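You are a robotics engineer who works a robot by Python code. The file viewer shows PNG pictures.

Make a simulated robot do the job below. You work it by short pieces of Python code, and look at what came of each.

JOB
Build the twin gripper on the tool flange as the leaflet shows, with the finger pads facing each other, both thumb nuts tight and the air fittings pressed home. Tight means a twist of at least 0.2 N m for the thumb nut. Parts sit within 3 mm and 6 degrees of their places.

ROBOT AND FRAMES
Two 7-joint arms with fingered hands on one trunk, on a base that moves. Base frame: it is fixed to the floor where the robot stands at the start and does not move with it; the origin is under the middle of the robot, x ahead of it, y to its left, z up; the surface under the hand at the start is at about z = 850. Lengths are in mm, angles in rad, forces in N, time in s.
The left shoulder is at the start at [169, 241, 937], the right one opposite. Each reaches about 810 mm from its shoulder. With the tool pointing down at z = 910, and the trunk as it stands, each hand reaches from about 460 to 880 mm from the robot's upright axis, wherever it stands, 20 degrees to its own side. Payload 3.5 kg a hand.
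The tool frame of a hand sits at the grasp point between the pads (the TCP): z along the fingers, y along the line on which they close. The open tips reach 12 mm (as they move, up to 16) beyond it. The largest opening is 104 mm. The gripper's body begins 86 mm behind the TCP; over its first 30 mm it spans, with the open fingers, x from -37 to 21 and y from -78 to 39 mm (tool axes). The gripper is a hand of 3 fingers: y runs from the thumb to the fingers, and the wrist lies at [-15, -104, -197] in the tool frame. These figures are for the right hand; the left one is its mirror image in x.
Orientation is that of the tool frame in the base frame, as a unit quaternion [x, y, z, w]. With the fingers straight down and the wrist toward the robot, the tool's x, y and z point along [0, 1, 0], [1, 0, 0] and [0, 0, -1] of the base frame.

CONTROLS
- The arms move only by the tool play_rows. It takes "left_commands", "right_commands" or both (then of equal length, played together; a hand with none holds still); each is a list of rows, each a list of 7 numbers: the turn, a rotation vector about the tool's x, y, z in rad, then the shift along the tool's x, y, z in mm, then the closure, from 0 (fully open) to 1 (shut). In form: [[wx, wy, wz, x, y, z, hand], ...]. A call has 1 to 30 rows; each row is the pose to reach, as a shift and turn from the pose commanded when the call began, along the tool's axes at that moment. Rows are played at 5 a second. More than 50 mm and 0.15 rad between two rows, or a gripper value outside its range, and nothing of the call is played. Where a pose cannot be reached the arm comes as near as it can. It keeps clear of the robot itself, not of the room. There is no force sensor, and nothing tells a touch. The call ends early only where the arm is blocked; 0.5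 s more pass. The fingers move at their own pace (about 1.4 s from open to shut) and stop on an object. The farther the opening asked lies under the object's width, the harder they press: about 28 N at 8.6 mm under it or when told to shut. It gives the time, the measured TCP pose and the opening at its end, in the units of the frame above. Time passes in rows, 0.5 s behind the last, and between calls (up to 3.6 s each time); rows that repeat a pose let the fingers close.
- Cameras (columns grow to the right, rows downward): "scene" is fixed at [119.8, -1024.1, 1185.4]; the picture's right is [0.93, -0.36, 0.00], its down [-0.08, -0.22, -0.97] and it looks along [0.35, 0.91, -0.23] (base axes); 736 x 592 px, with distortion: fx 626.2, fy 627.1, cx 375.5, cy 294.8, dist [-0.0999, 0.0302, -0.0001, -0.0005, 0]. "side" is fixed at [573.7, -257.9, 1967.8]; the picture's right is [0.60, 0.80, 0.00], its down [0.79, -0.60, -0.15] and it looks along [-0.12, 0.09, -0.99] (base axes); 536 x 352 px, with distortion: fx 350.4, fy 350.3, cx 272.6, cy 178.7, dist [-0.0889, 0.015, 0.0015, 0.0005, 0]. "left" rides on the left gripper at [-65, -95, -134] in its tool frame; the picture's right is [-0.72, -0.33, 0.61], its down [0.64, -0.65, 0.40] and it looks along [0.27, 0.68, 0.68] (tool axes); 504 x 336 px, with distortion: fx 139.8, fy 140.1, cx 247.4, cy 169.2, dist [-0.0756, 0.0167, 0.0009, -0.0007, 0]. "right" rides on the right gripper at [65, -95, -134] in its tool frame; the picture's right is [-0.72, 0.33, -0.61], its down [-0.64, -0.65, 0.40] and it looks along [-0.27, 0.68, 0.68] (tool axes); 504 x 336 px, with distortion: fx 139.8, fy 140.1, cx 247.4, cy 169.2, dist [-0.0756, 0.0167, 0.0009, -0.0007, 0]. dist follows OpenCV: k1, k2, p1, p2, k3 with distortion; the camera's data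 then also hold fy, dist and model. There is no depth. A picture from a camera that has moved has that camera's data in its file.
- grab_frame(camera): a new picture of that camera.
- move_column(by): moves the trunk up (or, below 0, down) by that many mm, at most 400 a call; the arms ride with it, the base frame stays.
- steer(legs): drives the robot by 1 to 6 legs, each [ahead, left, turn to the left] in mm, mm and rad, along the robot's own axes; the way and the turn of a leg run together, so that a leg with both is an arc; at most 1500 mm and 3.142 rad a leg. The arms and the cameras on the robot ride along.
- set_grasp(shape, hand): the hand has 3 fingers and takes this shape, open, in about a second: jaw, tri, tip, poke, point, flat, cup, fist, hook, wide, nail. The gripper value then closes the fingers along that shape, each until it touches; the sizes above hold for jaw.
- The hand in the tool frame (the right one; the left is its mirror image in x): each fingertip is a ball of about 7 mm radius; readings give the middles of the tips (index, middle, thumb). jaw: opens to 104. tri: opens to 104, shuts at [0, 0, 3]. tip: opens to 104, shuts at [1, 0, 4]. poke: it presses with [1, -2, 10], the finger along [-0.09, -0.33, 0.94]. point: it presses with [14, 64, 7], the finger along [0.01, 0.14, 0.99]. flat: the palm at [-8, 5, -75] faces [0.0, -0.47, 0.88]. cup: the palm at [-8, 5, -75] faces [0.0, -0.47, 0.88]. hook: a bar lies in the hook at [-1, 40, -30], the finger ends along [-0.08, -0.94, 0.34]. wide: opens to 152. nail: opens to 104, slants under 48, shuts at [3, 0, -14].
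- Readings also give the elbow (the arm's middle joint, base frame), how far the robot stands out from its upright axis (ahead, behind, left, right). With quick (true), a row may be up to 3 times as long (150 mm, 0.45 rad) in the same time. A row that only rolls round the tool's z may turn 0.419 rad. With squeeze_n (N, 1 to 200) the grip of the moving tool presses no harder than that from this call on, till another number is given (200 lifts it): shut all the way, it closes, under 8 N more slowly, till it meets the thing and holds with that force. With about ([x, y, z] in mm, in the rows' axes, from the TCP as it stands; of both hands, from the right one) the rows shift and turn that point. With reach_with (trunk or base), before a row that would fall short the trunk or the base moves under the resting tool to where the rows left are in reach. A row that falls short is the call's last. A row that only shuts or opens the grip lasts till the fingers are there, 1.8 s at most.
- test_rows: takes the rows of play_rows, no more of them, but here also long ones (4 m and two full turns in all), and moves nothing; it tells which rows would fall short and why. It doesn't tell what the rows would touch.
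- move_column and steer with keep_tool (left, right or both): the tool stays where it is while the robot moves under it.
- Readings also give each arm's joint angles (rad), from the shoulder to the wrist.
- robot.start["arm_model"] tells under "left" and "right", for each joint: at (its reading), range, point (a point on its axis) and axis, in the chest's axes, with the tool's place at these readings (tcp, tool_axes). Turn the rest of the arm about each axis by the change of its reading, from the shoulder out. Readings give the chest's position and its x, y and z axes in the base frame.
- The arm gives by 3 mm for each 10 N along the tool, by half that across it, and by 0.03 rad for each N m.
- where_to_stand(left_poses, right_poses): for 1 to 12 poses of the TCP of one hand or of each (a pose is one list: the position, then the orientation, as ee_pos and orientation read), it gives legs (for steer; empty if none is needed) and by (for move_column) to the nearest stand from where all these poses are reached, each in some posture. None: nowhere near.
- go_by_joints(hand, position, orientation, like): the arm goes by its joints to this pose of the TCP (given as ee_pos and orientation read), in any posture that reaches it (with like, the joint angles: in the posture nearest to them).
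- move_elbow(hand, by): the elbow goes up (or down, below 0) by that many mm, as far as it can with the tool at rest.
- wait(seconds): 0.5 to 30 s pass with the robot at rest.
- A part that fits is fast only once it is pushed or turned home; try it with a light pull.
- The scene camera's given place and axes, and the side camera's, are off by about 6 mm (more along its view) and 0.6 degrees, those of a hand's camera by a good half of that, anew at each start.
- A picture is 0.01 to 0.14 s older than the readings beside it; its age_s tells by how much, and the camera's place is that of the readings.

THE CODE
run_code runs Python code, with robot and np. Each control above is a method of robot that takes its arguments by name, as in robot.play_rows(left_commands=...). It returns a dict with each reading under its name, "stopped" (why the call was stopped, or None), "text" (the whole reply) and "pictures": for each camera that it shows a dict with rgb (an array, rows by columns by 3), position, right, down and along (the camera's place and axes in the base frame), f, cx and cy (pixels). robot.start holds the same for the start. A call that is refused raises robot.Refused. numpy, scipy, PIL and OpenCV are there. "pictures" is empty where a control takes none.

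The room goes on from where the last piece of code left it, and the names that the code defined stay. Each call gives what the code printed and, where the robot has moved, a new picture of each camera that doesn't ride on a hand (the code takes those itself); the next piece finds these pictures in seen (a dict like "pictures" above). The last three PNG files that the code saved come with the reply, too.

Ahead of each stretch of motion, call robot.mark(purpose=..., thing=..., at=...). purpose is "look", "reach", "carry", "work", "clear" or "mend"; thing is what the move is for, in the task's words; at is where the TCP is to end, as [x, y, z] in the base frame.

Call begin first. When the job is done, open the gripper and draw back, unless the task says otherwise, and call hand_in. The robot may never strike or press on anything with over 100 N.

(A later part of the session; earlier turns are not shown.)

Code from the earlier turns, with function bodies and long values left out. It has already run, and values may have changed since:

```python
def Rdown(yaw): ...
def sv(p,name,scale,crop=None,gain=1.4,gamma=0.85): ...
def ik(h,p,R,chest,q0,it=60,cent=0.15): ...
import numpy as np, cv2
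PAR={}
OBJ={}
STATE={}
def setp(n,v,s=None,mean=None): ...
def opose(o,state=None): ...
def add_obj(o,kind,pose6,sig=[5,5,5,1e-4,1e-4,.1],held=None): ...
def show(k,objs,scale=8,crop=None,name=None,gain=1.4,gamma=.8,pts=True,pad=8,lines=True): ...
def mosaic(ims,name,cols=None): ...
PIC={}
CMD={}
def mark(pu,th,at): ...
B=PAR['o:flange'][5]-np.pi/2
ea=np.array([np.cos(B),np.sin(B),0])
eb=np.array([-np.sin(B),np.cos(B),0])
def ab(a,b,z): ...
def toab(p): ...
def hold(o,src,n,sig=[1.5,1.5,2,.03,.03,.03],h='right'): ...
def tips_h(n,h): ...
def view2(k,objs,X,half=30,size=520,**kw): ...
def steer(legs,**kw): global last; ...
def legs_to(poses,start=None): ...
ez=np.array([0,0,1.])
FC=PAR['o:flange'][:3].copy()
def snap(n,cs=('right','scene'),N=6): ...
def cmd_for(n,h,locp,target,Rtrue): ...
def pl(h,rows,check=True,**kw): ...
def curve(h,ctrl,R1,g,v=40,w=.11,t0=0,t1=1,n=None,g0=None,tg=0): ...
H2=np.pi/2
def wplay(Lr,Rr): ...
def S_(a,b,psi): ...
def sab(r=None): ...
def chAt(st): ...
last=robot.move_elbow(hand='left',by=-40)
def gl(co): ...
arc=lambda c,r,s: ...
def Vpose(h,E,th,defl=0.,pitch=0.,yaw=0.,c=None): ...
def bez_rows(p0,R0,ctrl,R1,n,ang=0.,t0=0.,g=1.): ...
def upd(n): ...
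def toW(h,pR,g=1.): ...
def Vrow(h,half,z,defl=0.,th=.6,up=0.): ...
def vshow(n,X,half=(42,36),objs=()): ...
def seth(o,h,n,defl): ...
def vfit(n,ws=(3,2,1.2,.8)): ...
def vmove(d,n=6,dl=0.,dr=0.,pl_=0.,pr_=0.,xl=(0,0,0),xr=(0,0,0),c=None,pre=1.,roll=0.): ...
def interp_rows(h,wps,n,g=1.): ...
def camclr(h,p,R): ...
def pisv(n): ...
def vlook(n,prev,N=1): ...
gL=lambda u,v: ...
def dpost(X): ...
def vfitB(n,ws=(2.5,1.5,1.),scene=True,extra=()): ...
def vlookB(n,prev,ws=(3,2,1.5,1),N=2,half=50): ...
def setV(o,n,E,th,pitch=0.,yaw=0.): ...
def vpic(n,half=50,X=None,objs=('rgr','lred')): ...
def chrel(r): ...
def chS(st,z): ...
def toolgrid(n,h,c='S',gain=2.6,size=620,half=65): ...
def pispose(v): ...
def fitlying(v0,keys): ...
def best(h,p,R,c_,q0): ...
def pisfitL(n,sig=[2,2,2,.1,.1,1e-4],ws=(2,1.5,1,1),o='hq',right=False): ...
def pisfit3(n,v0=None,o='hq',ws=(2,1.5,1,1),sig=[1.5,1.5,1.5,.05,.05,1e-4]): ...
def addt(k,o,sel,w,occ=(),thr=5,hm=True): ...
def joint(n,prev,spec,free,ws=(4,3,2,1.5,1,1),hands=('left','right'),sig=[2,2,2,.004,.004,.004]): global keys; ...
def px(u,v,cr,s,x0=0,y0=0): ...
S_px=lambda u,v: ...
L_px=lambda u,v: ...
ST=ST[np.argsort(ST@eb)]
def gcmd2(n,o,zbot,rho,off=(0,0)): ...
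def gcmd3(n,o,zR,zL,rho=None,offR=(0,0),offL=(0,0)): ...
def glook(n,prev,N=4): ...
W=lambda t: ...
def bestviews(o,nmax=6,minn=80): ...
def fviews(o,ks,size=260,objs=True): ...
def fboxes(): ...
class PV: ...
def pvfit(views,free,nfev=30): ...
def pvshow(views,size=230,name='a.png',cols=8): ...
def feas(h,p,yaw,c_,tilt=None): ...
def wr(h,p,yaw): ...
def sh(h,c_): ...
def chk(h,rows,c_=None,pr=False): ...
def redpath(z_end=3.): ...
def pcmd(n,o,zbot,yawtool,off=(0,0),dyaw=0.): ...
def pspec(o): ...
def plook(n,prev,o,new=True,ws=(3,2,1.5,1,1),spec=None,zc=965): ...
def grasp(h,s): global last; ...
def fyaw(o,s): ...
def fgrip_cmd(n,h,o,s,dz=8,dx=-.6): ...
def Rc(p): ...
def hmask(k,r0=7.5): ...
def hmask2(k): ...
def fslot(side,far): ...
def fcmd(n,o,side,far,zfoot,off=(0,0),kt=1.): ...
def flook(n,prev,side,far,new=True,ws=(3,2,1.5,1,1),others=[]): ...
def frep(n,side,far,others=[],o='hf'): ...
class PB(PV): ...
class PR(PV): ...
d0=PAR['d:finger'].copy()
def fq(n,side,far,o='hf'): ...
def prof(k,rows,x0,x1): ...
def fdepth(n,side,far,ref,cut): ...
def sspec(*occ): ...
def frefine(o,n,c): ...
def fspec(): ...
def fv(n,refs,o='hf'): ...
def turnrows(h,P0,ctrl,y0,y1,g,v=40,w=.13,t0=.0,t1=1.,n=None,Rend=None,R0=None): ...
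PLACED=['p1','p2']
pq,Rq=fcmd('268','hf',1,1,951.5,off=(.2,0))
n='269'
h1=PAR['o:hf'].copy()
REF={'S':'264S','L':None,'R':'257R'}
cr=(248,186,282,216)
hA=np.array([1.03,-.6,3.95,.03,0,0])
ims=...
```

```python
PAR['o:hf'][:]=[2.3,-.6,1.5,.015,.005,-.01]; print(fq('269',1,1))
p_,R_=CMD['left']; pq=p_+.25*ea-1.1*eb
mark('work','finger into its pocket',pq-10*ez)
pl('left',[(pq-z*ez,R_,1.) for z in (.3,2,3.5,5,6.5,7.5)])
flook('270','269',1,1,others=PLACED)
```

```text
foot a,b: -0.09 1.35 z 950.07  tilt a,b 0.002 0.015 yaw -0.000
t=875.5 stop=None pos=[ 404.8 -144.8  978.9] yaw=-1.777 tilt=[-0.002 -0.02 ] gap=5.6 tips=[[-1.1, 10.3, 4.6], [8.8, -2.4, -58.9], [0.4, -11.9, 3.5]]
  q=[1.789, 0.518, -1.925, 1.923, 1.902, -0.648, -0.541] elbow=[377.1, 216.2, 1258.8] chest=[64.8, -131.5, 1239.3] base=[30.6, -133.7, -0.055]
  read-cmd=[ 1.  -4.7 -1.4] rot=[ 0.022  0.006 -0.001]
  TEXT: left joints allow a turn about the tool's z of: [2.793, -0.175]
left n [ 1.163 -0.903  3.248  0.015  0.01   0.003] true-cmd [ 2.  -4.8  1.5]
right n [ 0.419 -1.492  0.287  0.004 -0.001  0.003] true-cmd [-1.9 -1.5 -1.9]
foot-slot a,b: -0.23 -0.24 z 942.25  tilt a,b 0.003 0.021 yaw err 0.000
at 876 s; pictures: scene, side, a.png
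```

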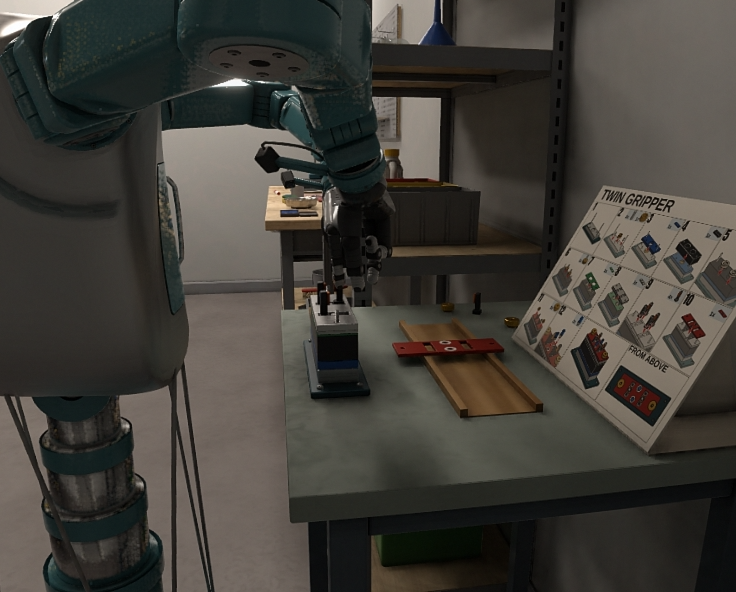

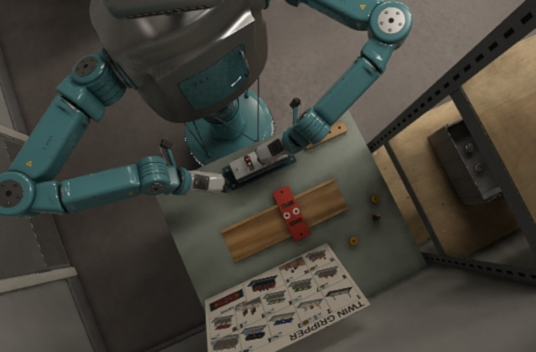

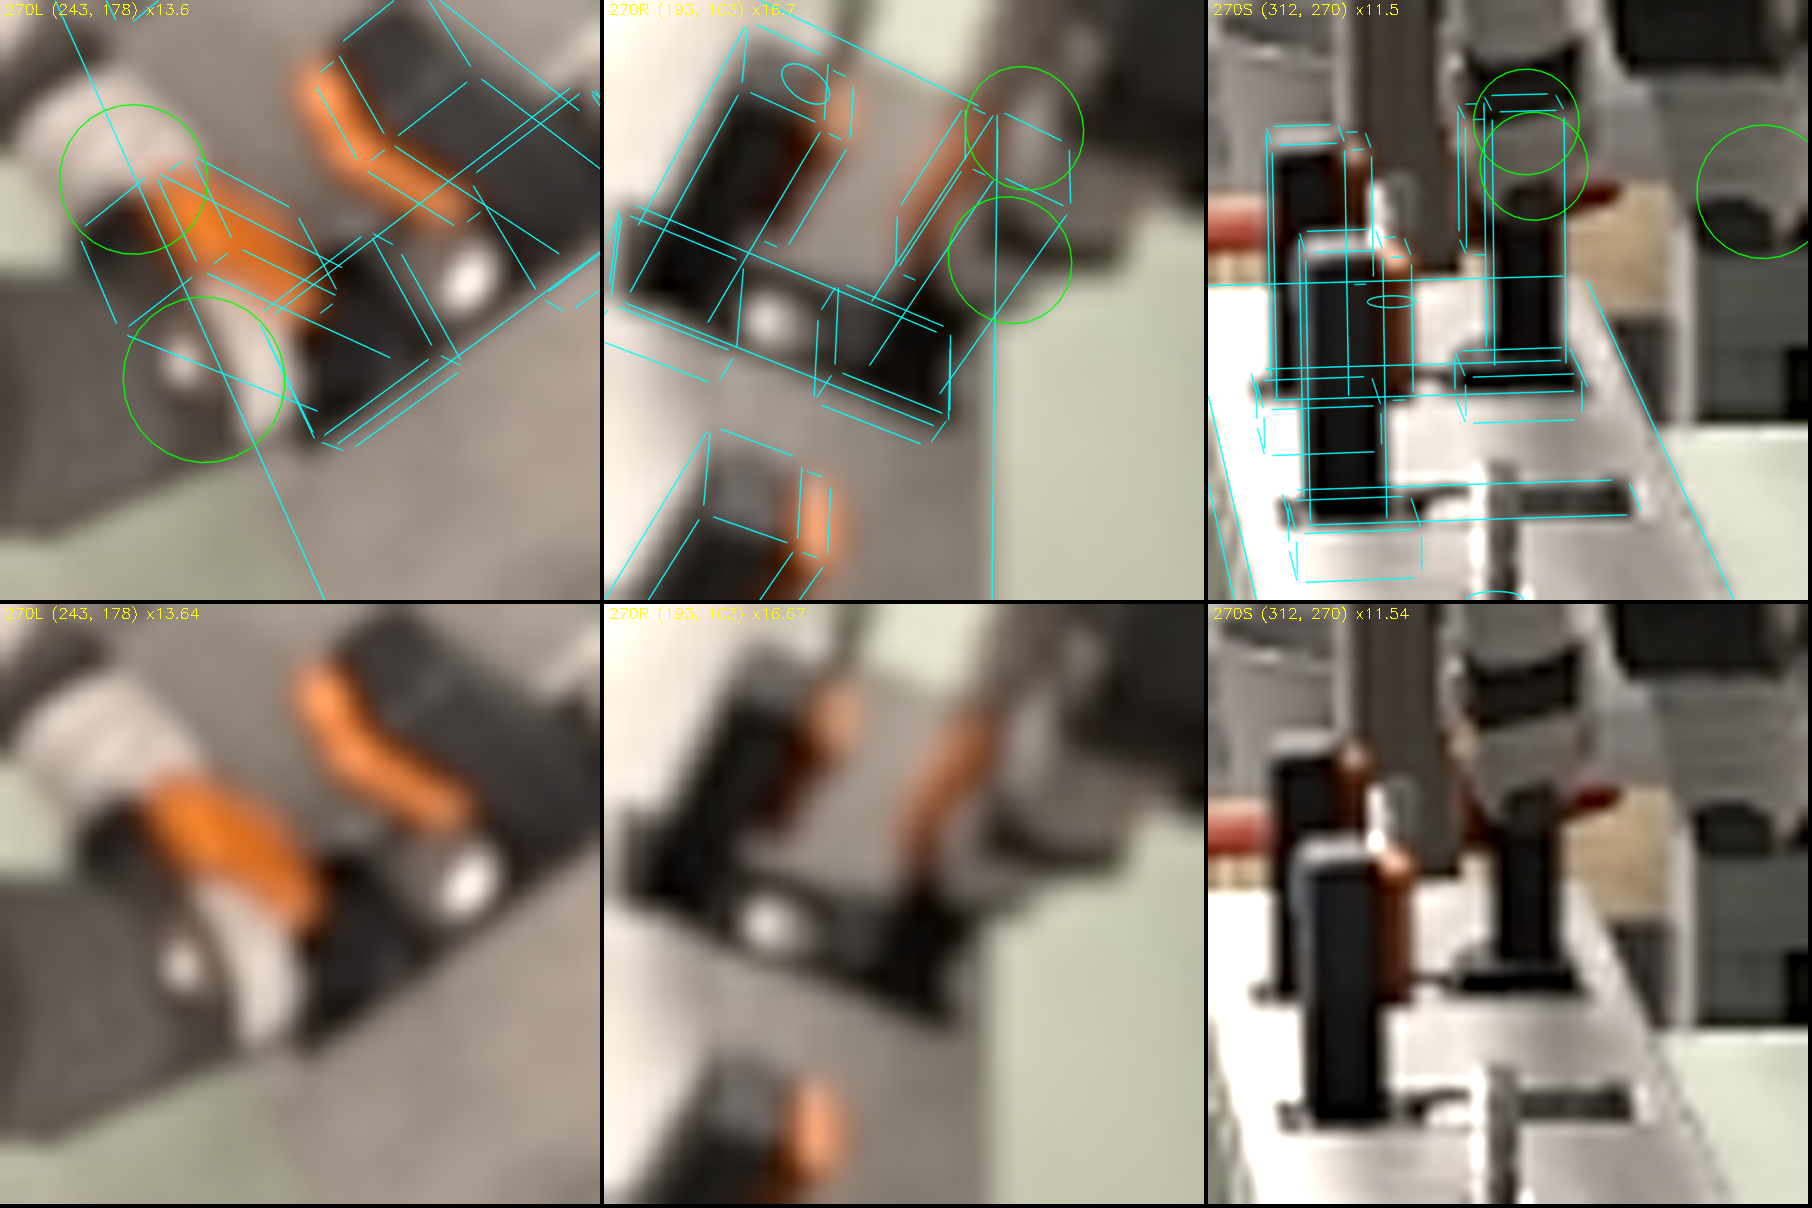

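```python
p_,R_=CMD['left']; pq=p_-3.2*ez
mark('clear','finger',pq+32*ez)
pl('left',[(p_-1.6*ez,R_,1.),(pq,R_,1.),(pq,R_,.74),(pq+5*ez,R_,.74),(pq+18*ez,R_,.74),(pq+32*ez,R_,.74)])
snap('271',('left','right','scene'),N=4); PAR['d:finger']=d0.copy()
c,y=fslot(1,1); add_obj('p3',OBJ['f4']['kind'],np.r_[c[:2],980,0,0,y],[1,1,1,.03,.03,.05]); PLACED=['p1','p2','p3']
joint('271','270',sspec(*PLACED),[],ws=(3,2,1.5,1))
X=np.r_[FC[:2],955]
mosaic([view2('271'+c_,PLACED+['grey'],X,half=hh,size=600,pts=False,gain=1.6) for c_,hh in (('R',45),('L',55),('S',32))],'a.png')
```

```text
t=878.1 stop=None pos=[ 404.4 -143.3 1007.8] yaw=-1.773 tilt=[ 0.002 -0.02 ] gap=24.6 tips=[[-0.1, 21.2, 5.0], [8.2, -3.7, -47.2], [-0.2, -21.8, 3.0]]
  q=[1.831, 0.536, -1.876, 1.941, 1.939, -0.703, -0.525] elbow=[369.7, 223.4, 1273.2] chest=[64.6, -131.4, 1239.3] base=[30.6, -133.7, -0.055]
  read-cmd=[ 0.6 -3.2 -1.3] rot=[0.022 0.003 0.003]
  TEXT: left joints allow a turn about the tool's z of: [2.793, -0.175]
left n [ 1.138 -1.855  2.577  0.014  0.008  0.003] true-cmd [ 2.2 -4.4  1. ]
right n [ 0.304 -1.505  0.284  0.006 -0.002  0.003] true-cmd [-2.1 -1.5 -1.9]
at 878 s; pictures: scene, side, a.png
```

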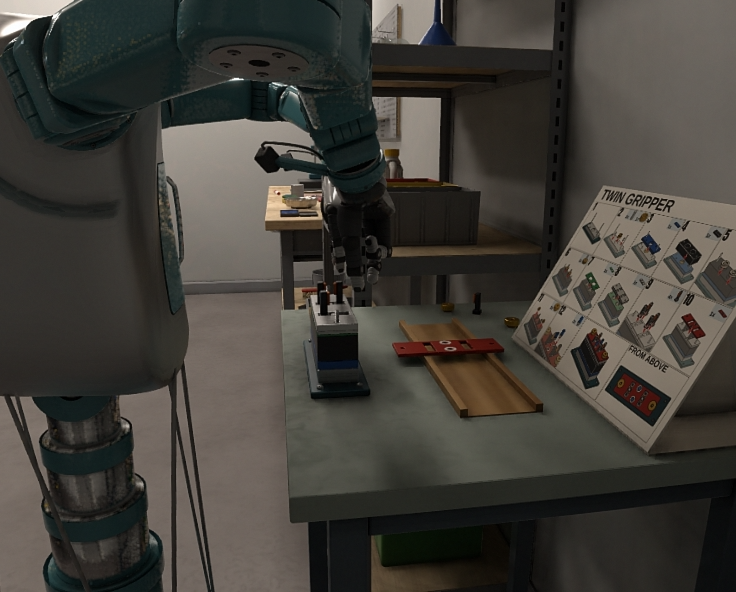

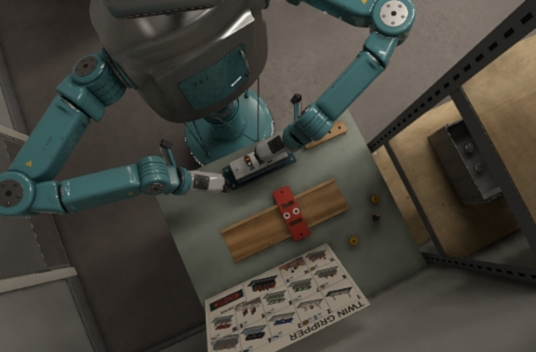

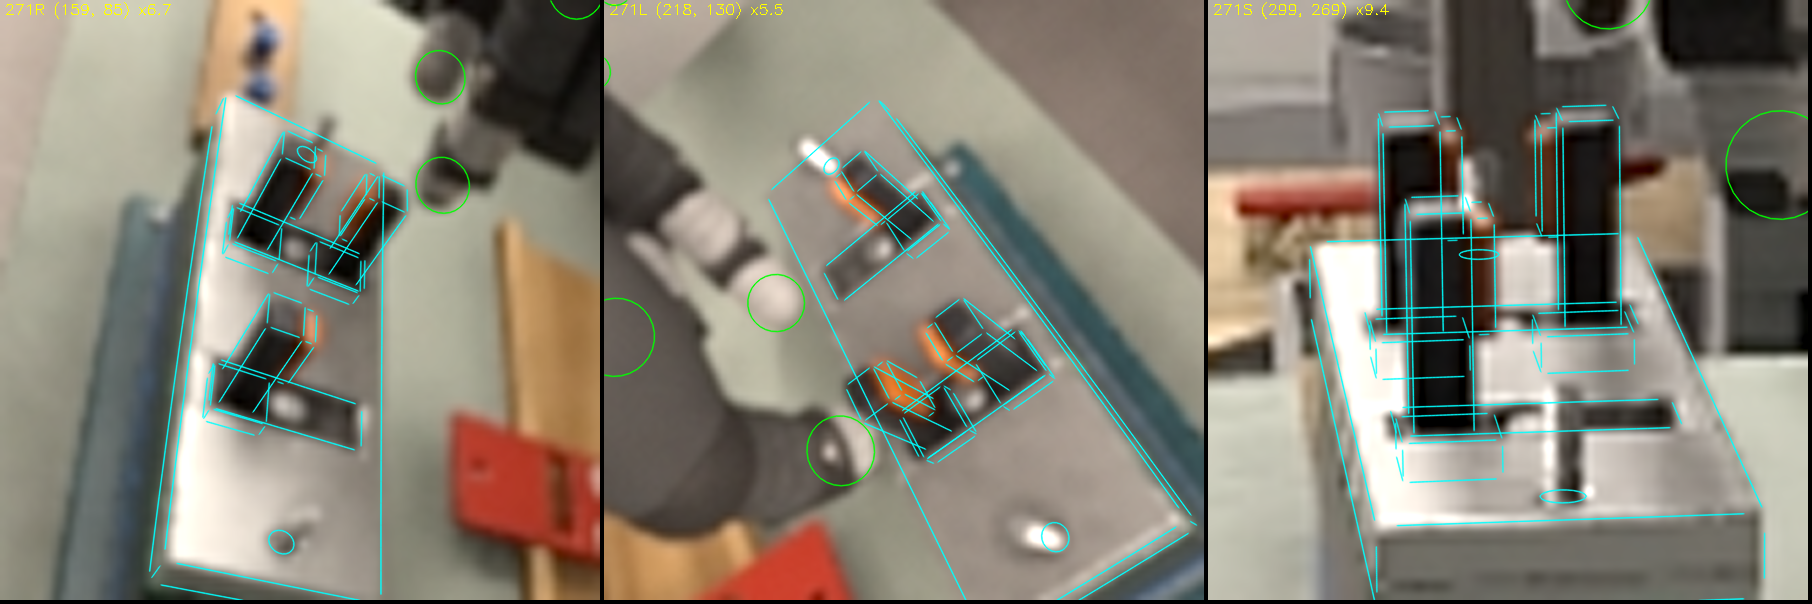

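```python
print(sab(), last['stands out'], last['chest position'])
f3=PAR['o:f3'][:3]-4*ez; nR=PAR['o:nutR'][:3]-3*ez; nL=PAR['o:nutL'][:3]-3*ez
for st in [(58,-124,.162),(90,-124,.162),(110,-100,.162),(110,-60,.3),(110,-20,.3),(110,20,.3),(110,-60,.5),(110,-100,.6),(110,-140,.7)]:
    for z in (1243,1180):
        c_=chS(st,z)
        print(st,z,'R f3',feas('right',f3,1.03,c_),'| R nutR',[feas('right',nR,y,c_) for y in (0,.4,.8)],'| L nutR',[feas('left',nR,y,c_) for y in (-.4,0,.4)],'| L nutL',[feas('left',nL,y,c_) for y in (.4,.8,1.2)],'| R place',feas('right',ab(425,-115,976),H2,c_))
```

```text
[  58.3   -124.1      0.162] [457.0, 240.0, 437.0, 571.0] [64.6, -131.4, 1239.3]
(58, -124, 0.162) 1243 R f3   --   | R nutR ['  --  ', '  --  ', '  --  '] | L nutR ['  --  ', '  --  ', '  --  '] | L nutL ['0.9/27 ', '0.7/42 ', '0.5/42 '] | R place 0.4/368
(58, -124, 0.162) 1180 R f3   --   | R nutR ['  --  ', '  --  ', '  --  '] | L nutR ['  --  ', '0.3/100', '  --  '] | L nutL ['0.8/14 ', '0.6/29 ', '0.5/41 '] | R place 0.3/368
(90, -124, 0.162) 1243 R f3   --   | R nutR ['  --  ', '  --  ', '  --  '] | L nutR ['  --  ', '0.4/87 ', '0.3/132'] | L nutL ['0.9/15 ', '0.7/29 ', '0.5/40 '] | R place 0.2/368
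(90, -124, 0.162) 1180 R f3   --   | R nutR ['  --  ', '  --  ', '  --  '] | L nutR ['0.6/38 ', '0.6/52 ', '0.5/82 '] | L nutL ['0.8/3  ', '0.6/9  ', '0.4/14 '] | R place 0.2/368
(110, -100, 0.162) 1243 R f3   --   | R nutR ['  --  ', '  --  ', '  --  '] | L nutR ['0.5/42 ', '0.5/54 ', '0.4/89 '] | L nutL ['0.8/2  ', '0.6/9  ', '0.4/16 '] | R place 0.1/368
(110, -100, 0.162) 1180 R f3   --   | R nutR ['  --  ', '  --  ', '  --  '] | L nutR ['0.6/10 ', '0.6/24 ', '0.5/49 '] | L nutL ['0.7/-9 ', '0.5/-10', '0.3/-6 '] | R place 0.1/368
(110, -60, 0.3) 1243 R f3   --   | R nutR ['0.3/119', '0.5/161', '0.5/166'] | L nutR ['  --  ', '  --  ', '  --  '] | L nutL ['0.7/5  ', '0.6/19 ', '0.4/37 '] | R place   --  
(110, -60, 0.3) 1180 R f3 0.3/68  | R nutR ['0.5/119', '0.6/162', '0.6/166'] | L nutR ['0.2/45 ', '0.2/54 ', '0.0/108'] | L nutL ['0.7/-8 ', '0.5/-3 ', '0.4/6  '] | R place   --  
(110, -20, 0.3) 1243 R f3 0.4/68  | R nutR ['0.5/119', '0.6/161', '0.7/166'] | L nutR ['  --  ', '  --  ', '  --  '] | L nutL ['0.6/-2 ', '0.5/9  ', '0.3/30 '] | R place   --  
(110, -20, 0.3) 1180 R f3 0.5/68  | R nutR ['0.6/119', '0.7/162', '0.8/166'] | L nutR ['  --  ', '0.1/58 ', '  --  '] | L nutL ['0.7/-17', '0.5/-14', '0.3/0  '] | R place   --  
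(110, 20, 0.3) 1243 R f3 0.6/68  | R nutR ['0.7/119', '0.8/161', '0.8/166'] | L nutR ['  --  ', '  --  ', '  --  '] | L nutL ['0.5/-9 ', '0.4/2  ', '0.1/32 '] | R place   --  
(110, 20, 0.3) 1180 R f3 0.7/68  | R nutR ['0.7/119', '0.9/162', '0.9/166'] | L nutR ['  --  ', '  --  ', '  --  '] | L nutL ['0.6/-23', '0.4/-22', '0.2/-3 '] | R place   --  
(110, -60, 0.5) 1243 R f3 0.7/68  | R nutR ['0.7/119', '0.9/162', '0.9/166'] | L nutR ['  --  ', '  --  ', '  --  '] | L nutL ['0.3/30 ', '0.2/42 ', '  --  '] | R place   --  
(110, -60, 0.5) 1180 R f3 0.8/68  | R nutR ['0.6/119', '0.8/161', '1.0/166'] | L nutR ['  --  ', '  --  ', '  --  '] | L nutL ['0.4/13 ', '0.3/34 ', '  --  '] | R place   --  
(110, -100, 0.6) 1243 R f3 0.7/68  | R nutR ['0.7/119', '0.9/162', '1.0/166'] | L nutR ['  --  ', '  --  ', '  --  '] | L nutL ['0.2/42 ', '  --  ', '  --  '] | R place   --  
(110, -100, 0.6) 1180 R f3 0.8/68  | R nutR ['0.6/119', '0.8/161', '1.0/166'] | L nutR ['  --  ', '  --  ', '  --  '] | L nutL ['0.3/36 ', '0.1/42 ', '  --  '] | R place   --  
(110, -140, 0.7) 1243 R f3 0.7/68  | R nutR ['0.7/119', '0.9/162', '1.0/166'] | L nutR ['  --  ', '  --  ', '  --  '] | L nutL ['  --  ', '  --  ', '  --  '] | R place   --  
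(110, -140, 0.7) 1180 R f3 0.8/68  | R nutR ['0.6/119', '0.8/161', '1.0/166'] | L nutR ['  --  ', '  --  ', '  --  '] | L nutL ['0.1/42 ', '  --  ', '  --  '] | R place   --
at 878 s; pictures: none, as the robot has not moved
```

```python
def yrange(h,p,c_,y0,dy=.15,mm=.06):
    R=Rdown(B+y0); best=None
    for q7 in (1.3,-.4,2.6):
        q,e,m,pts=ik(h,p,R,c_,[1.5,.8,-1.5,1.9,.8,-1.4,q7],40)
        if e<1 and q[5]<0 and (best is None or m.min()>best[0]): best=(m.min(),q)
    if best is None or best[0]<mm: return None
    out=[]
    for s in (-1,1):
        q=best[1].copy(); y=y0
        while abs(y-y0)<6.5:
            q2,e,m,pts=ik(h,p,Rdown(B+y+s*dy),c_,q,20,.1)
            if e>1 or m.min()<mm or np.abs(q2-q).max()>.6: break
            q=q2; y+=s*dy
        out.append(round(y,1))
    return out
for st in [(58,-124,.162),(90,-124,.162),(30,-124,.162),(58,-124,0.),(58,-60,0.)]:
    c_=chS(st,1243); o=[]
    for h,y0 in (('right',1.6),('left',-1.6)):
        for i in (0,1): o.append((h,i,yrange(h,np.r_[ST[i][:2],965],c_,y0)))
    print(st,o, 'red',feas('right',ab(597,-57,867),H2,c_),feas('right',ab(412,-85,950),0,c_),feas('right',ab(412,-85,1000),0,c_))
```

```text
(58, -124, 0.162) [('right', 0, [1.2, 4.8]), ('right', 1, [-0.9, 4.0]), ('left', 0, [-3.2, 0.6]), ('left', 1, [-4.3, 1.1])] red 0.7/303 0.3/332 0.3/332
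(90, -124, 0.162) [('right', 0, [1.5, 5.1]), ('right', 1, [-0.6, 4.1]), ('left', 0, [-3.5, 0.6]), ('left', 1, [-4.6, -0.7])] red 0.7/303 0.2/332 0.2/332
(30, -124, 0.162) [('right', 0, [-0.8, 4.6]), ('right', 1, [-1.1, 3.7]), ('left', 0, [-3.1, 0.8]), ('left', 1, [-4.1, 1.2])] red 0.6/303 0.3/332 0.3/332
(58, -124, 0.0) [('right', 0, [-0.8, 4.6]), ('right', 1, [-0.3, 3.1]), ('left', 0, [-4.4, 0.9]), ('left', 1, [-4.6, -0.9])] red 0.3/303 0.3/332 0.4/332
(58, -60, 0.0) [('right', 0, [0.9, 4.6]), ('right', 1, [-0.9, 4.4]), ('left', 0, [-3.2, 0.5]), ('left', 1, [-4.6, 0.8])] red 0.5/303 0.2/332 0.2/332
at 878 s; pictures: none, as the robot has not moved
```

```python
for st in [(58,-124,.7),(58,-90,.6),(58,-60,.55),(80,-100,.55),(80,-80,.5),(90,-100,.5),(90,-124,.6),(90,-124,.55)]:
    c_=chS(st,1243); print(st,'R f3',feas('right',f3,1.03,c_),feas('right',f3+100*ez,1.03,c_))
hist=[(k,sab(STATE[k]['r']).round(2)) for k in STATE if 'r' in STATE[k]]
prev=None
for k,s in hist:
    if prev is None or np.abs(s-prev).max()>3: print(k,s)
    prev=s
for k in ('258L','259L','257L','248L','257R','249R'):
    PAR['o:tf']=PAR['o:f3'].copy()
    try:
        v=PR(k,'tf',pad=3); c_=pvfit([v],{'o:tf':[0,1,5]}); print(k,v.cr,round(c_),(PAR['o:tf']-PAR['o:f3']).round(3))
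    except Exception as e: print(k,'no')
```

```text
(58, -124, 0.7) R f3 0.5/68  0.8/68 
(58, -90, 0.6) R f3 0.5/68  0.7/68 
(58, -60, 0.55) R f3 0.6/68  0.7/68 
(80, -100, 0.55) R f3 0.4/68  0.6/68 
(80, -80, 0.5) R f3 0.4/68  0.6/68 
(90, -100, 0.5) R f3 0.3/68  0.5/68 
(90, -124, 0.6) R f3 0.5/68  0.6/68 
(90, -124, 0.55) R f3   --   0.5/68 
0 [ 4.4  -3.7   0.21]
1 [  3.1  -99.5    0.21]
52 [-321.3  -171.1     0.21]
53 [ 238.3  -757.5    -1.18]
63 [  75.3  -189.3    -0.31]
69 [  36.6  -177.8     0.09]
73 [  52.3  -105.3     0.56]
84 [  60.2 -119.2   -0. ]
93 [  59.6  -124.6     0.16]
122 [ 58.3  341.4    0.72]
135 [  56.2  -126.6     0.16]
157 [   6.   -132.2     0.16]
162 [ -60.1 -624.7    0.1]
163 [ 349.7  -936.2     1.05]
182 [ -14.9  -324.6    -0.15]
184 [  64.6 -572.1    0.3]
192 [ 106.8  -689.3     0.33]
193 [  97.2  -728.1     0.26]
196 [-14.4  322.2   -0.17]
201 [ 43.8  411.8   -0.45]
208 [ -85.1 -305.7   -0. ]
210 [  65.  -297.8   -0. ]
223 [  58.3  -123.9     0.16]
258L (163, 224, 190, 241) 570 [0. 0. 0. 0. 0. 0.]
259L (152, 223, 181, 241) 1006 [ 2.519 -0.943  0.     0.     0.     0.042]
257L (193, 234, 216, 250) 167 [-3.328 -0.866  0.     0.     0.    -0.015]
248L (193, 234, 217, 250) 161 [-2.767 -1.182  0.     0.     0.     0.016]
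257R (258, 114, 274, 130) 177 [-2.04   0.976  0.     0.     0.    -0.036]
249R (253, 61, 270, 80) 219 [-2.438  0.402  0.     0.     0.     0.04 ]
at 878 s; pictures: none, as the robot has not moved
```

```python
E_=(75,-85,.56); c_=chS(E_,1243); print(feas('right',f3,1.03,c_))
mark('reach','finger',PAR['o:f3'][:3]+18*ez)
steer(legs_to([S_(*E_)])[0]); print(sab(),toab(CMD['right'][0]),toab(CMD['left'][0]))
snap('272',('left','right','scene'),N=4); n='272'
for h in ('left','right'): setp('n:272:'+h,PAR['n:271:'+h],[4,4,3,.01,.01,.01])
mosaic([show(n+'R',['grey','flange','red','holder','f3','nutL','nutR'],1.9,crop=(0,0,504,336),pts=False),show(n+'L',['grey','flange','red','holder','f3','nutL','nutR'],1.9,crop=(0,0,504,336),pts=False)],'a.png')
```

```text
0.6/68 
t=879.7 stop=None pos=[ 452.  -127.5 1018.7] yaw=1.199 tilt=[-0.003  0.005] gap=27.0 tips=[[0.0, 21.4, 3.5], [-8.9, -3.8, -48.4], [-0.3, -20.1, 3.3]]
  q=[1.991, 1.155, -2.023, 2.442, 1.192, -0.792, 0.576] elbow=[409.8, -506.9, 1272.1] chest=[87.2, -84.1, 1239.9] base=[54.4, -94.9, 0.344]
  read-cmd=[-2.2 -0.5 -1.6] rot=[ 0.004  0.004 -0.015]
t=879.7 stop=None pos=[ 405.4   38.1 1007.5] yaw=-1.376 tilt=[ 0.009 -0.015] gap=24.6 tips=[[-0.1, 21.2, 5.0], [8.2, -3.7, -47.2], [-0.2, -21.8, 3.0]]
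  q=[1.829, 0.534, -1.874, 1.939, 1.941, -0.705, -0.527] elbow=[234.5, 364.5, 1272.3] chest=[87.2, -84.1, 1239.9] base=[54.4, -94.9, 0.344]
  read-cmd=[ 1.8 -2.7 -1.3] rot=[0.019 0.011 0.003]
[457.0, 240.0, 436.0, 572.0]
[ 73.3   -81.2     0.561] [ 470.9  -27.5 1020.3] [ 385.7  125.8 1008.8]
at 880 s; pictures: scene, side, a.png
```

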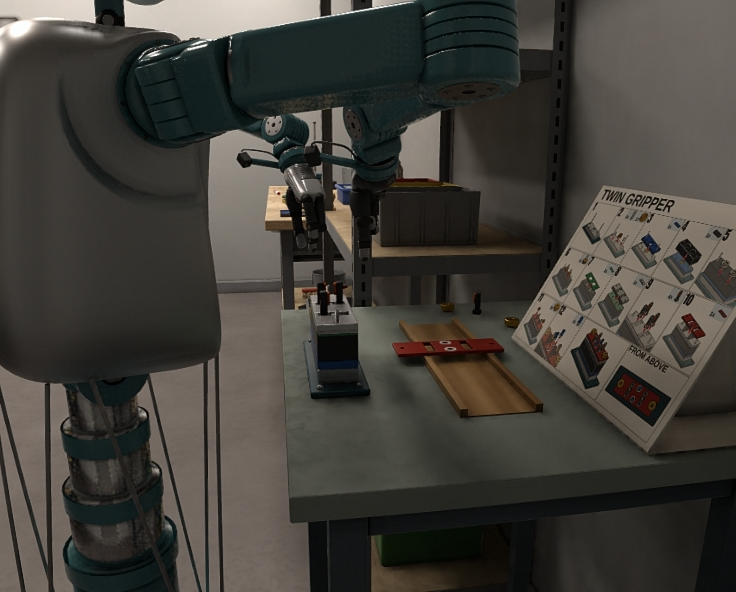

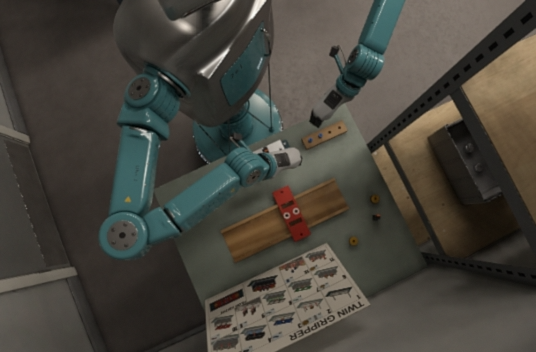

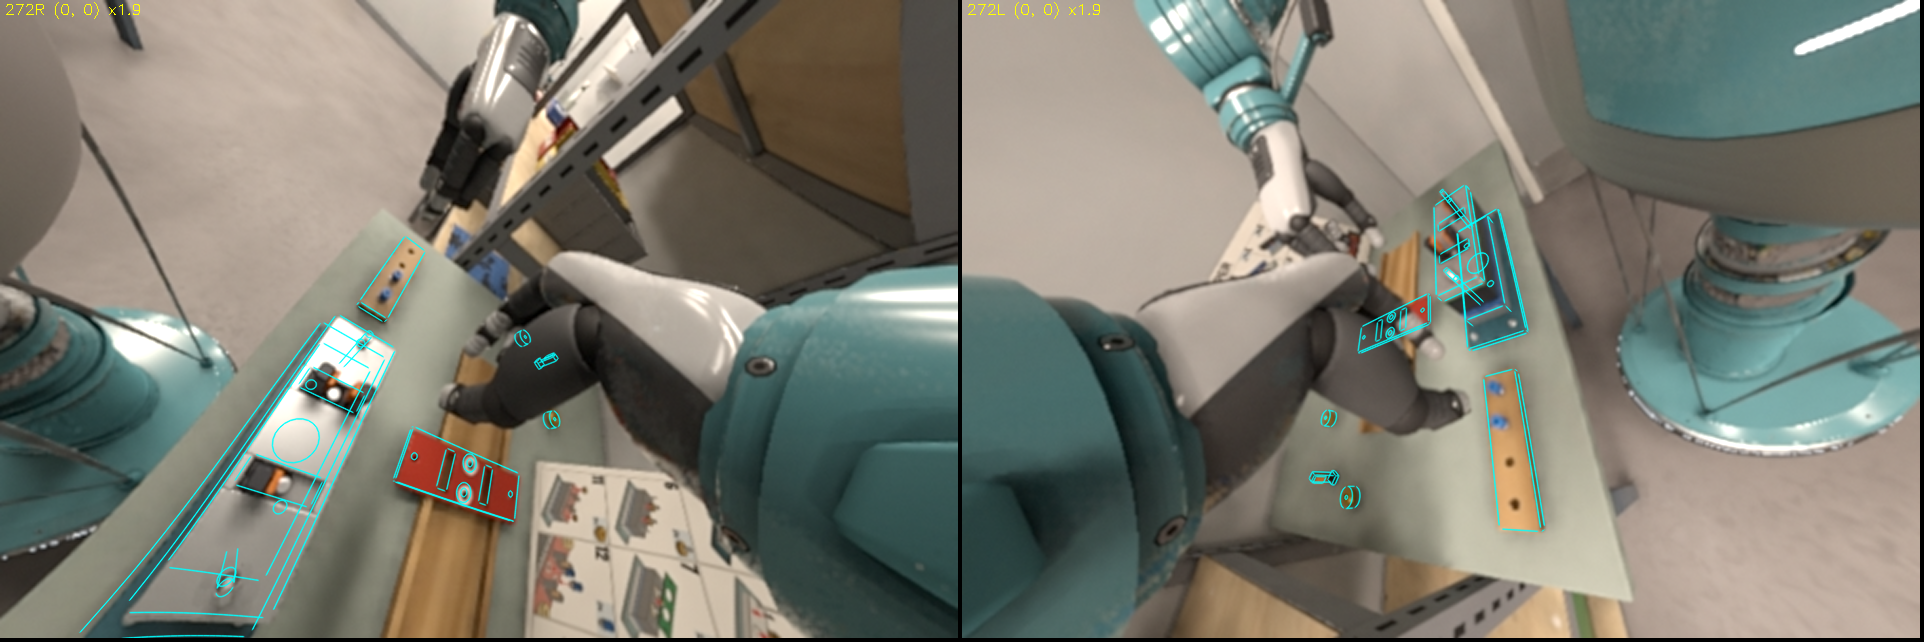

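```python
joint(n,None,sspec(*PLACED)[:4],[],hands=('right',),ws=(3,2,1.5,1))
HOLDER='right'; PAR['o:f3'][0]-=1.
pq,Rq=fgrip_cmd('272','right','f3',-1,dx=-1.0); hov=pq+26*ez
Rr=curve('right',[ab(600,80,1020),hov+70*ez,hov],Rq,.74,v=30); chk('right',Rr)
Lr=curve('left',[ab(345,274,1002)],Rdown(B-.58),.74,n=len(Rr)); chk('left',Lr)
mark('reach','finger',pq)
wplay(Lr,Rr)
snap('273',('right','scene'),N=6); n='273'
setp('n:273:right',PAR['n:272:right'],[3,3,3,.005,.005,.005])
top=PAR['o:f3'][:3]
mosaic([show(n+'R',['f3','holder','nutL','nutR','fitL','fitR','red'],2,crop=(0,0,504,336),pts=False),view2(n+'R',['f3'],top-15*ez,half=24,size=450,pts=False,gain=1.8),view2(n+'S',['f3'],top,half=30,size=450,pts=False,gain=2.4)],'a.png')
```

```text
right n [-1.507 -0.637  3.109  0.015 -0.001  0.003] true-cmd [-2.6 -2.   1.1]
right 14 steps [28.13  0.03] err 0.0 marg 0.13 shelf 65 q [ 1.33  0.17 -1.16  0.63  1.15 -0.87 -0.11] elbow [ 506. -126. 1148.]
left 14 steps [11.84  0.05] err 0.0 marg 0.41 shelf 106 q [ 1.22  1.01 -1.16  2.11  1.45 -1.06 -0.12] elbow [   7.  445. 1168.]
t 883.1 L [[-0.1, 21.2, 5.0], [8.2, -3.7, -47.2], [-0.2, -21.8, 3.0]] R [[0.0, 21.4, 3.5], [-8.9, -3.8, -48.4], [-0.3, -20.1, 3.3]] [[0.6, -0.6, 1.1], [-1.4, -2.7, -1.4]]
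at 883 s; pictures: scene, side, a.png
```

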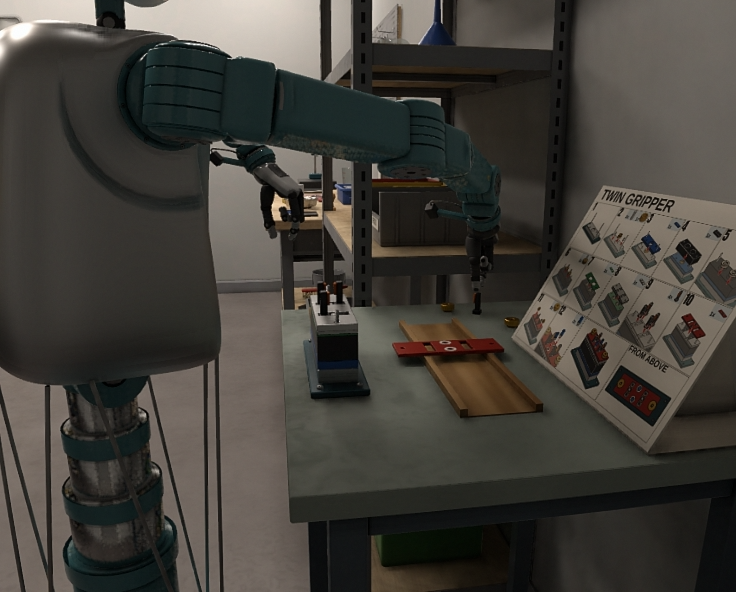

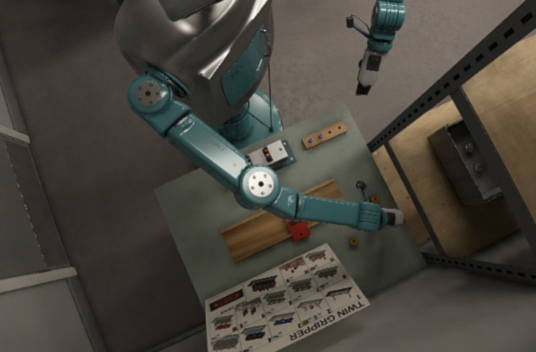

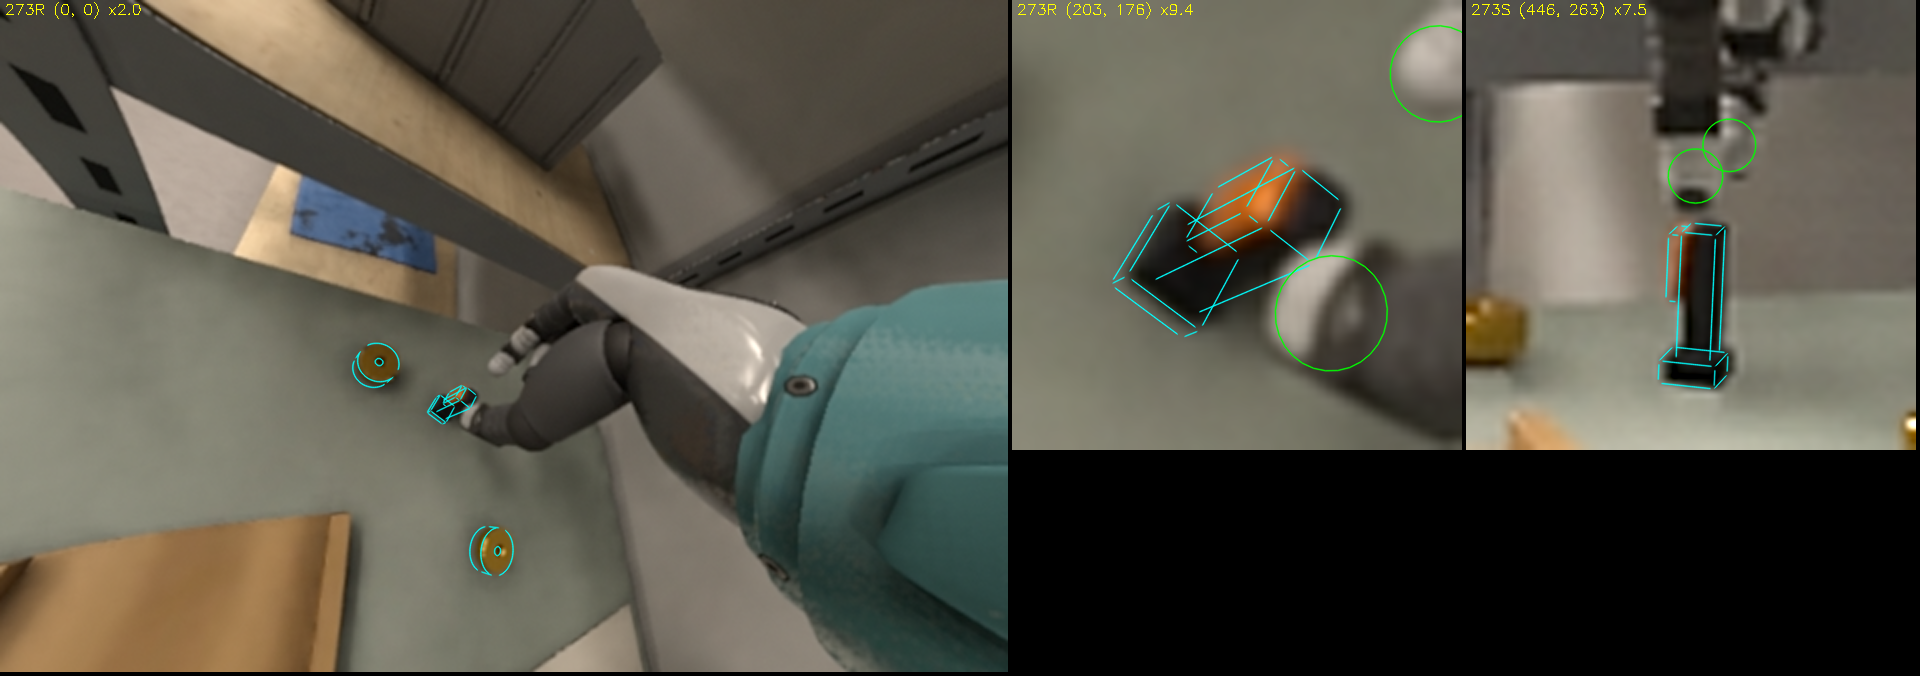

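```python
setp('n:273:right',PAR['n:272:right'],[2,2,1,.004,.004,.004])
joint(n,None,[('R','nutL','ot|in|ob|os'),('R','nutR','ot|in|ob|os')],[],hands=('right',),ws=(3,2,1.5,1))
v=frefine('f3',n,'R'); pvshow([v],300,name='b.png')
PAR['o:f3'][:2]=PAR['o:tf'][:2]; PAR['o:f3'][5]=(PAR['o:f3'][5]+PAR['o:tf'][5])/2
p_,R_=opose('f3'); pq,Rq=cmd_for(n,'right',[0,.4,4],p_-R_[:,0]*1.0-8*ez,Rdown(fyaw('f3',-1))); p_=CMD['right'][0]; print(pq-p_)
pl('right',[(np.r_[pq[:2],p_[2]-5],Rq,.74),(pq+8*ez,Rq,.74),(pq,Rq,.74),(pq,Rq,.74)],squeeze_n=7)
snap('274',('right','scene'),N=6); n='274'
joint(n,'273',[('R','nutL','ot|in|ob|os'),('R','nutR','ot|in|ob|os')],[],hands=('right',),ws=(2,1.5,1),sig=[1,1,1,.002,.002,.002])
v=frefine('f3',n,'R'); p_,R_=opose('tf'); print((tips_h(n,'right')-p_)@R_)
mosaic([view2(n+'R',['f3'],top-15*ez,half=24,size=560,pts=False,gain=1.8),view2(n+'S',['f3'],top,half=30,size=560,pts=False,gain=2.4)],'a.png')
```

```text
right n [-2.56  -0.742  3.459  0.014 -0.001  0.002] true-cmd [-3.1 -3.7  1.5]
refine [1.532 0.146 0.    0.    0.    0.038]
[  1.386   1.25  -26.395]
t=884.9 stop=None pos=[749.   21.  887.3] yaw=0.825 tilt=[ 0.    -0.011] gap=27.0 tips=[[0.0, 21.4, 3.5], [-8.9, -3.8, -48.4], [-0.3, -20.1, 3.3]]
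  q=[1.452, 0.15, -1.77, 0.515, 1.759, -0.634, -0.168] elbow=[470.3, -220.6, 1164.8] chest=[87.1, -81.8, 1239.8] base=[54.5, -94.8, 0.346]
  read-cmd=[ 1.2 -2.6 -1.7] rot=[ 0.004  0.004 -0.016]
  TEXT: right joints allow a turn about the tool's z of: [0.0, 0.0]
right n [-2.876 -0.637  2.703  0.013 -0.001  0.003] true-cmd [-1.8 -4.2  1.5]
refine [-0.092  0.111  0.     0.     0.    -0.003]
[[ -2.509 -21.532  -7.402]
 [-11.284   3.849  44.431]
 [ -2.675  19.969  -7.324]]
at 885 s; pictures: scene, side, b.png, a.png
```

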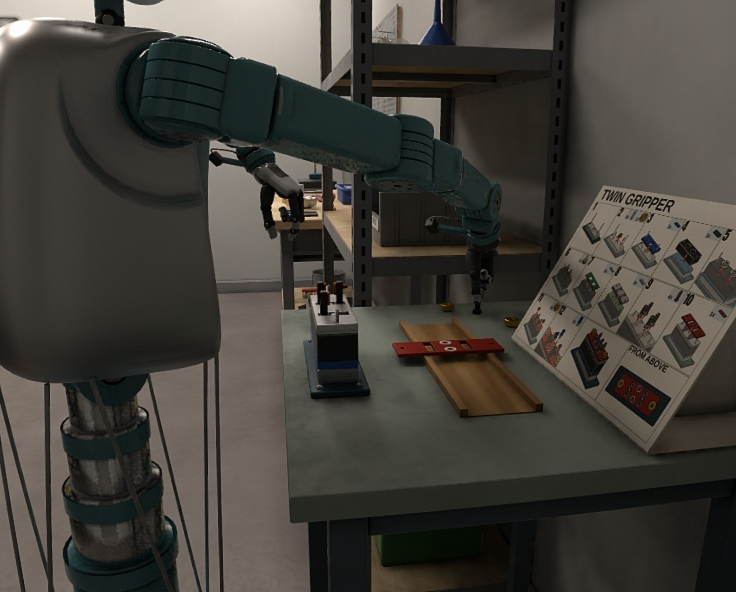

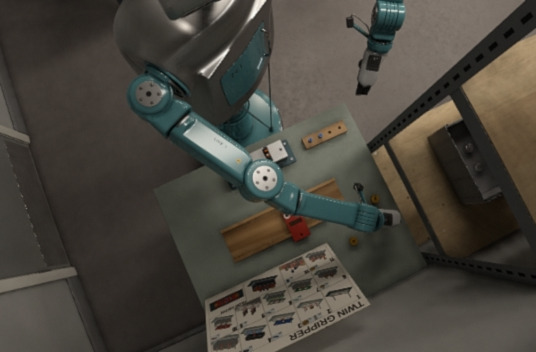

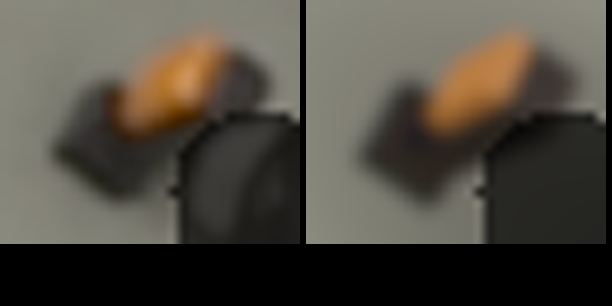

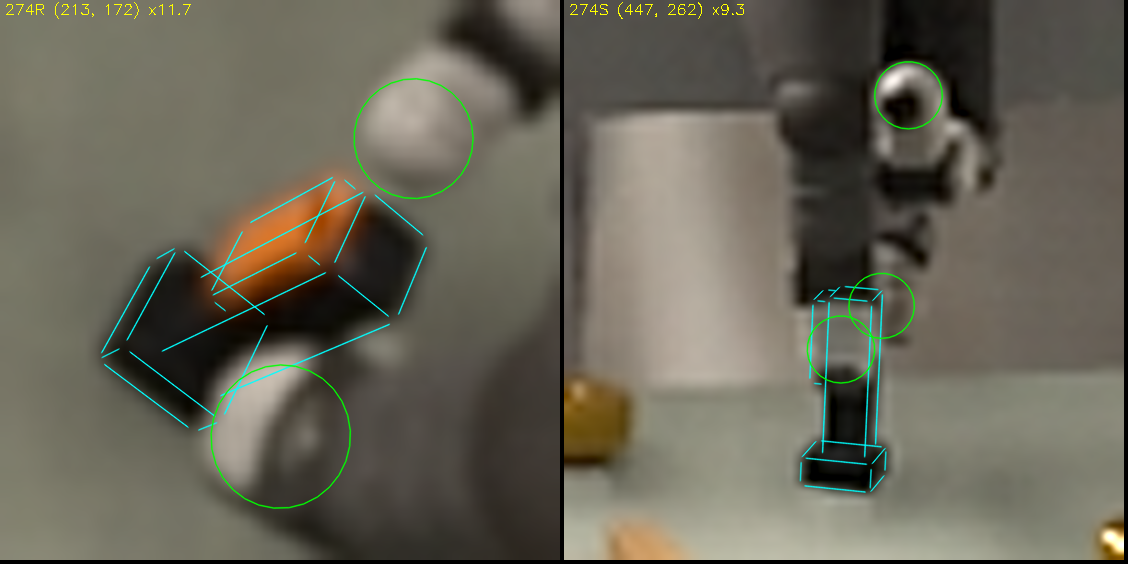

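```python
p_,R_=CMD['right']; pq=p_+opose('f3')[1][:,0]*2.0
pl('right',[(pq,R_,.74),(pq,R_,.74),(pq,R_,1.)],squeeze_n=7)
snap('275',('right','scene'),N=6); n='275'
joint(n,'274',[('R','nutL','ot|in|ob|os'),('R','nutR','ot|in|ob|os')],[],hands=('right',),ws=(2,1.5,1),sig=[1,1,1,.002,.002,.002])
p_,R_=opose('f3'); print((tips_h(n,'right')-p_)@R_)
hold('hf','f3','275',sig=[1.5,1.5,2,.08,.08,.1],h='right')
mosaic([view2(n+'R',['f3'],top-15*ez,half=24,size=560,pts=False,gain=1.8),view2(n+'R',[],top-15*ez,half=24,size=560,lines=False,gain=1.8),view2(n+'S',['f3'],top,half=30,size=560,pts=False,gain=2.4)],'a.png')
```

```text
t=886.7 stop=None pos=[747.5  20.2 886.7] yaw=0.825 tilt=[-0.001 -0.013] gap=8.3 tips=[[1.2, 9.7, 3.5], [-9.3, -2.9, -49.6], [-0.2, -12.4, 3.6]]
  q=[1.452, 0.154, -1.775, 0.529, 1.751, -0.628, -0.15] elbow=[468.7, -219.8, 1166.9] chest=[87.2, -81.8, 1239.7] base=[54.5, -94.8, 0.346]
  read-cmd=[ 1.1 -4.7 -2.3] rot=[ 0.002  0.004 -0.016]
  TEXT: right joints allow a turn about the tool's z of: [0.0, 0.0]
right n [-2.674  0.188  3.156  0.013 -0.001  0.003] true-cmd [-2.  -4.1  0.6]
[[ 1.02  -9.741 -8.378]
 [-9.339  2.989 44.718]
 [-0.251 12.367 -8.506]]
hf [-0.112 -0.024  4.89  -0.001  0.001 -3.136]
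at 887 s; pictures: scene, side, a.png
```

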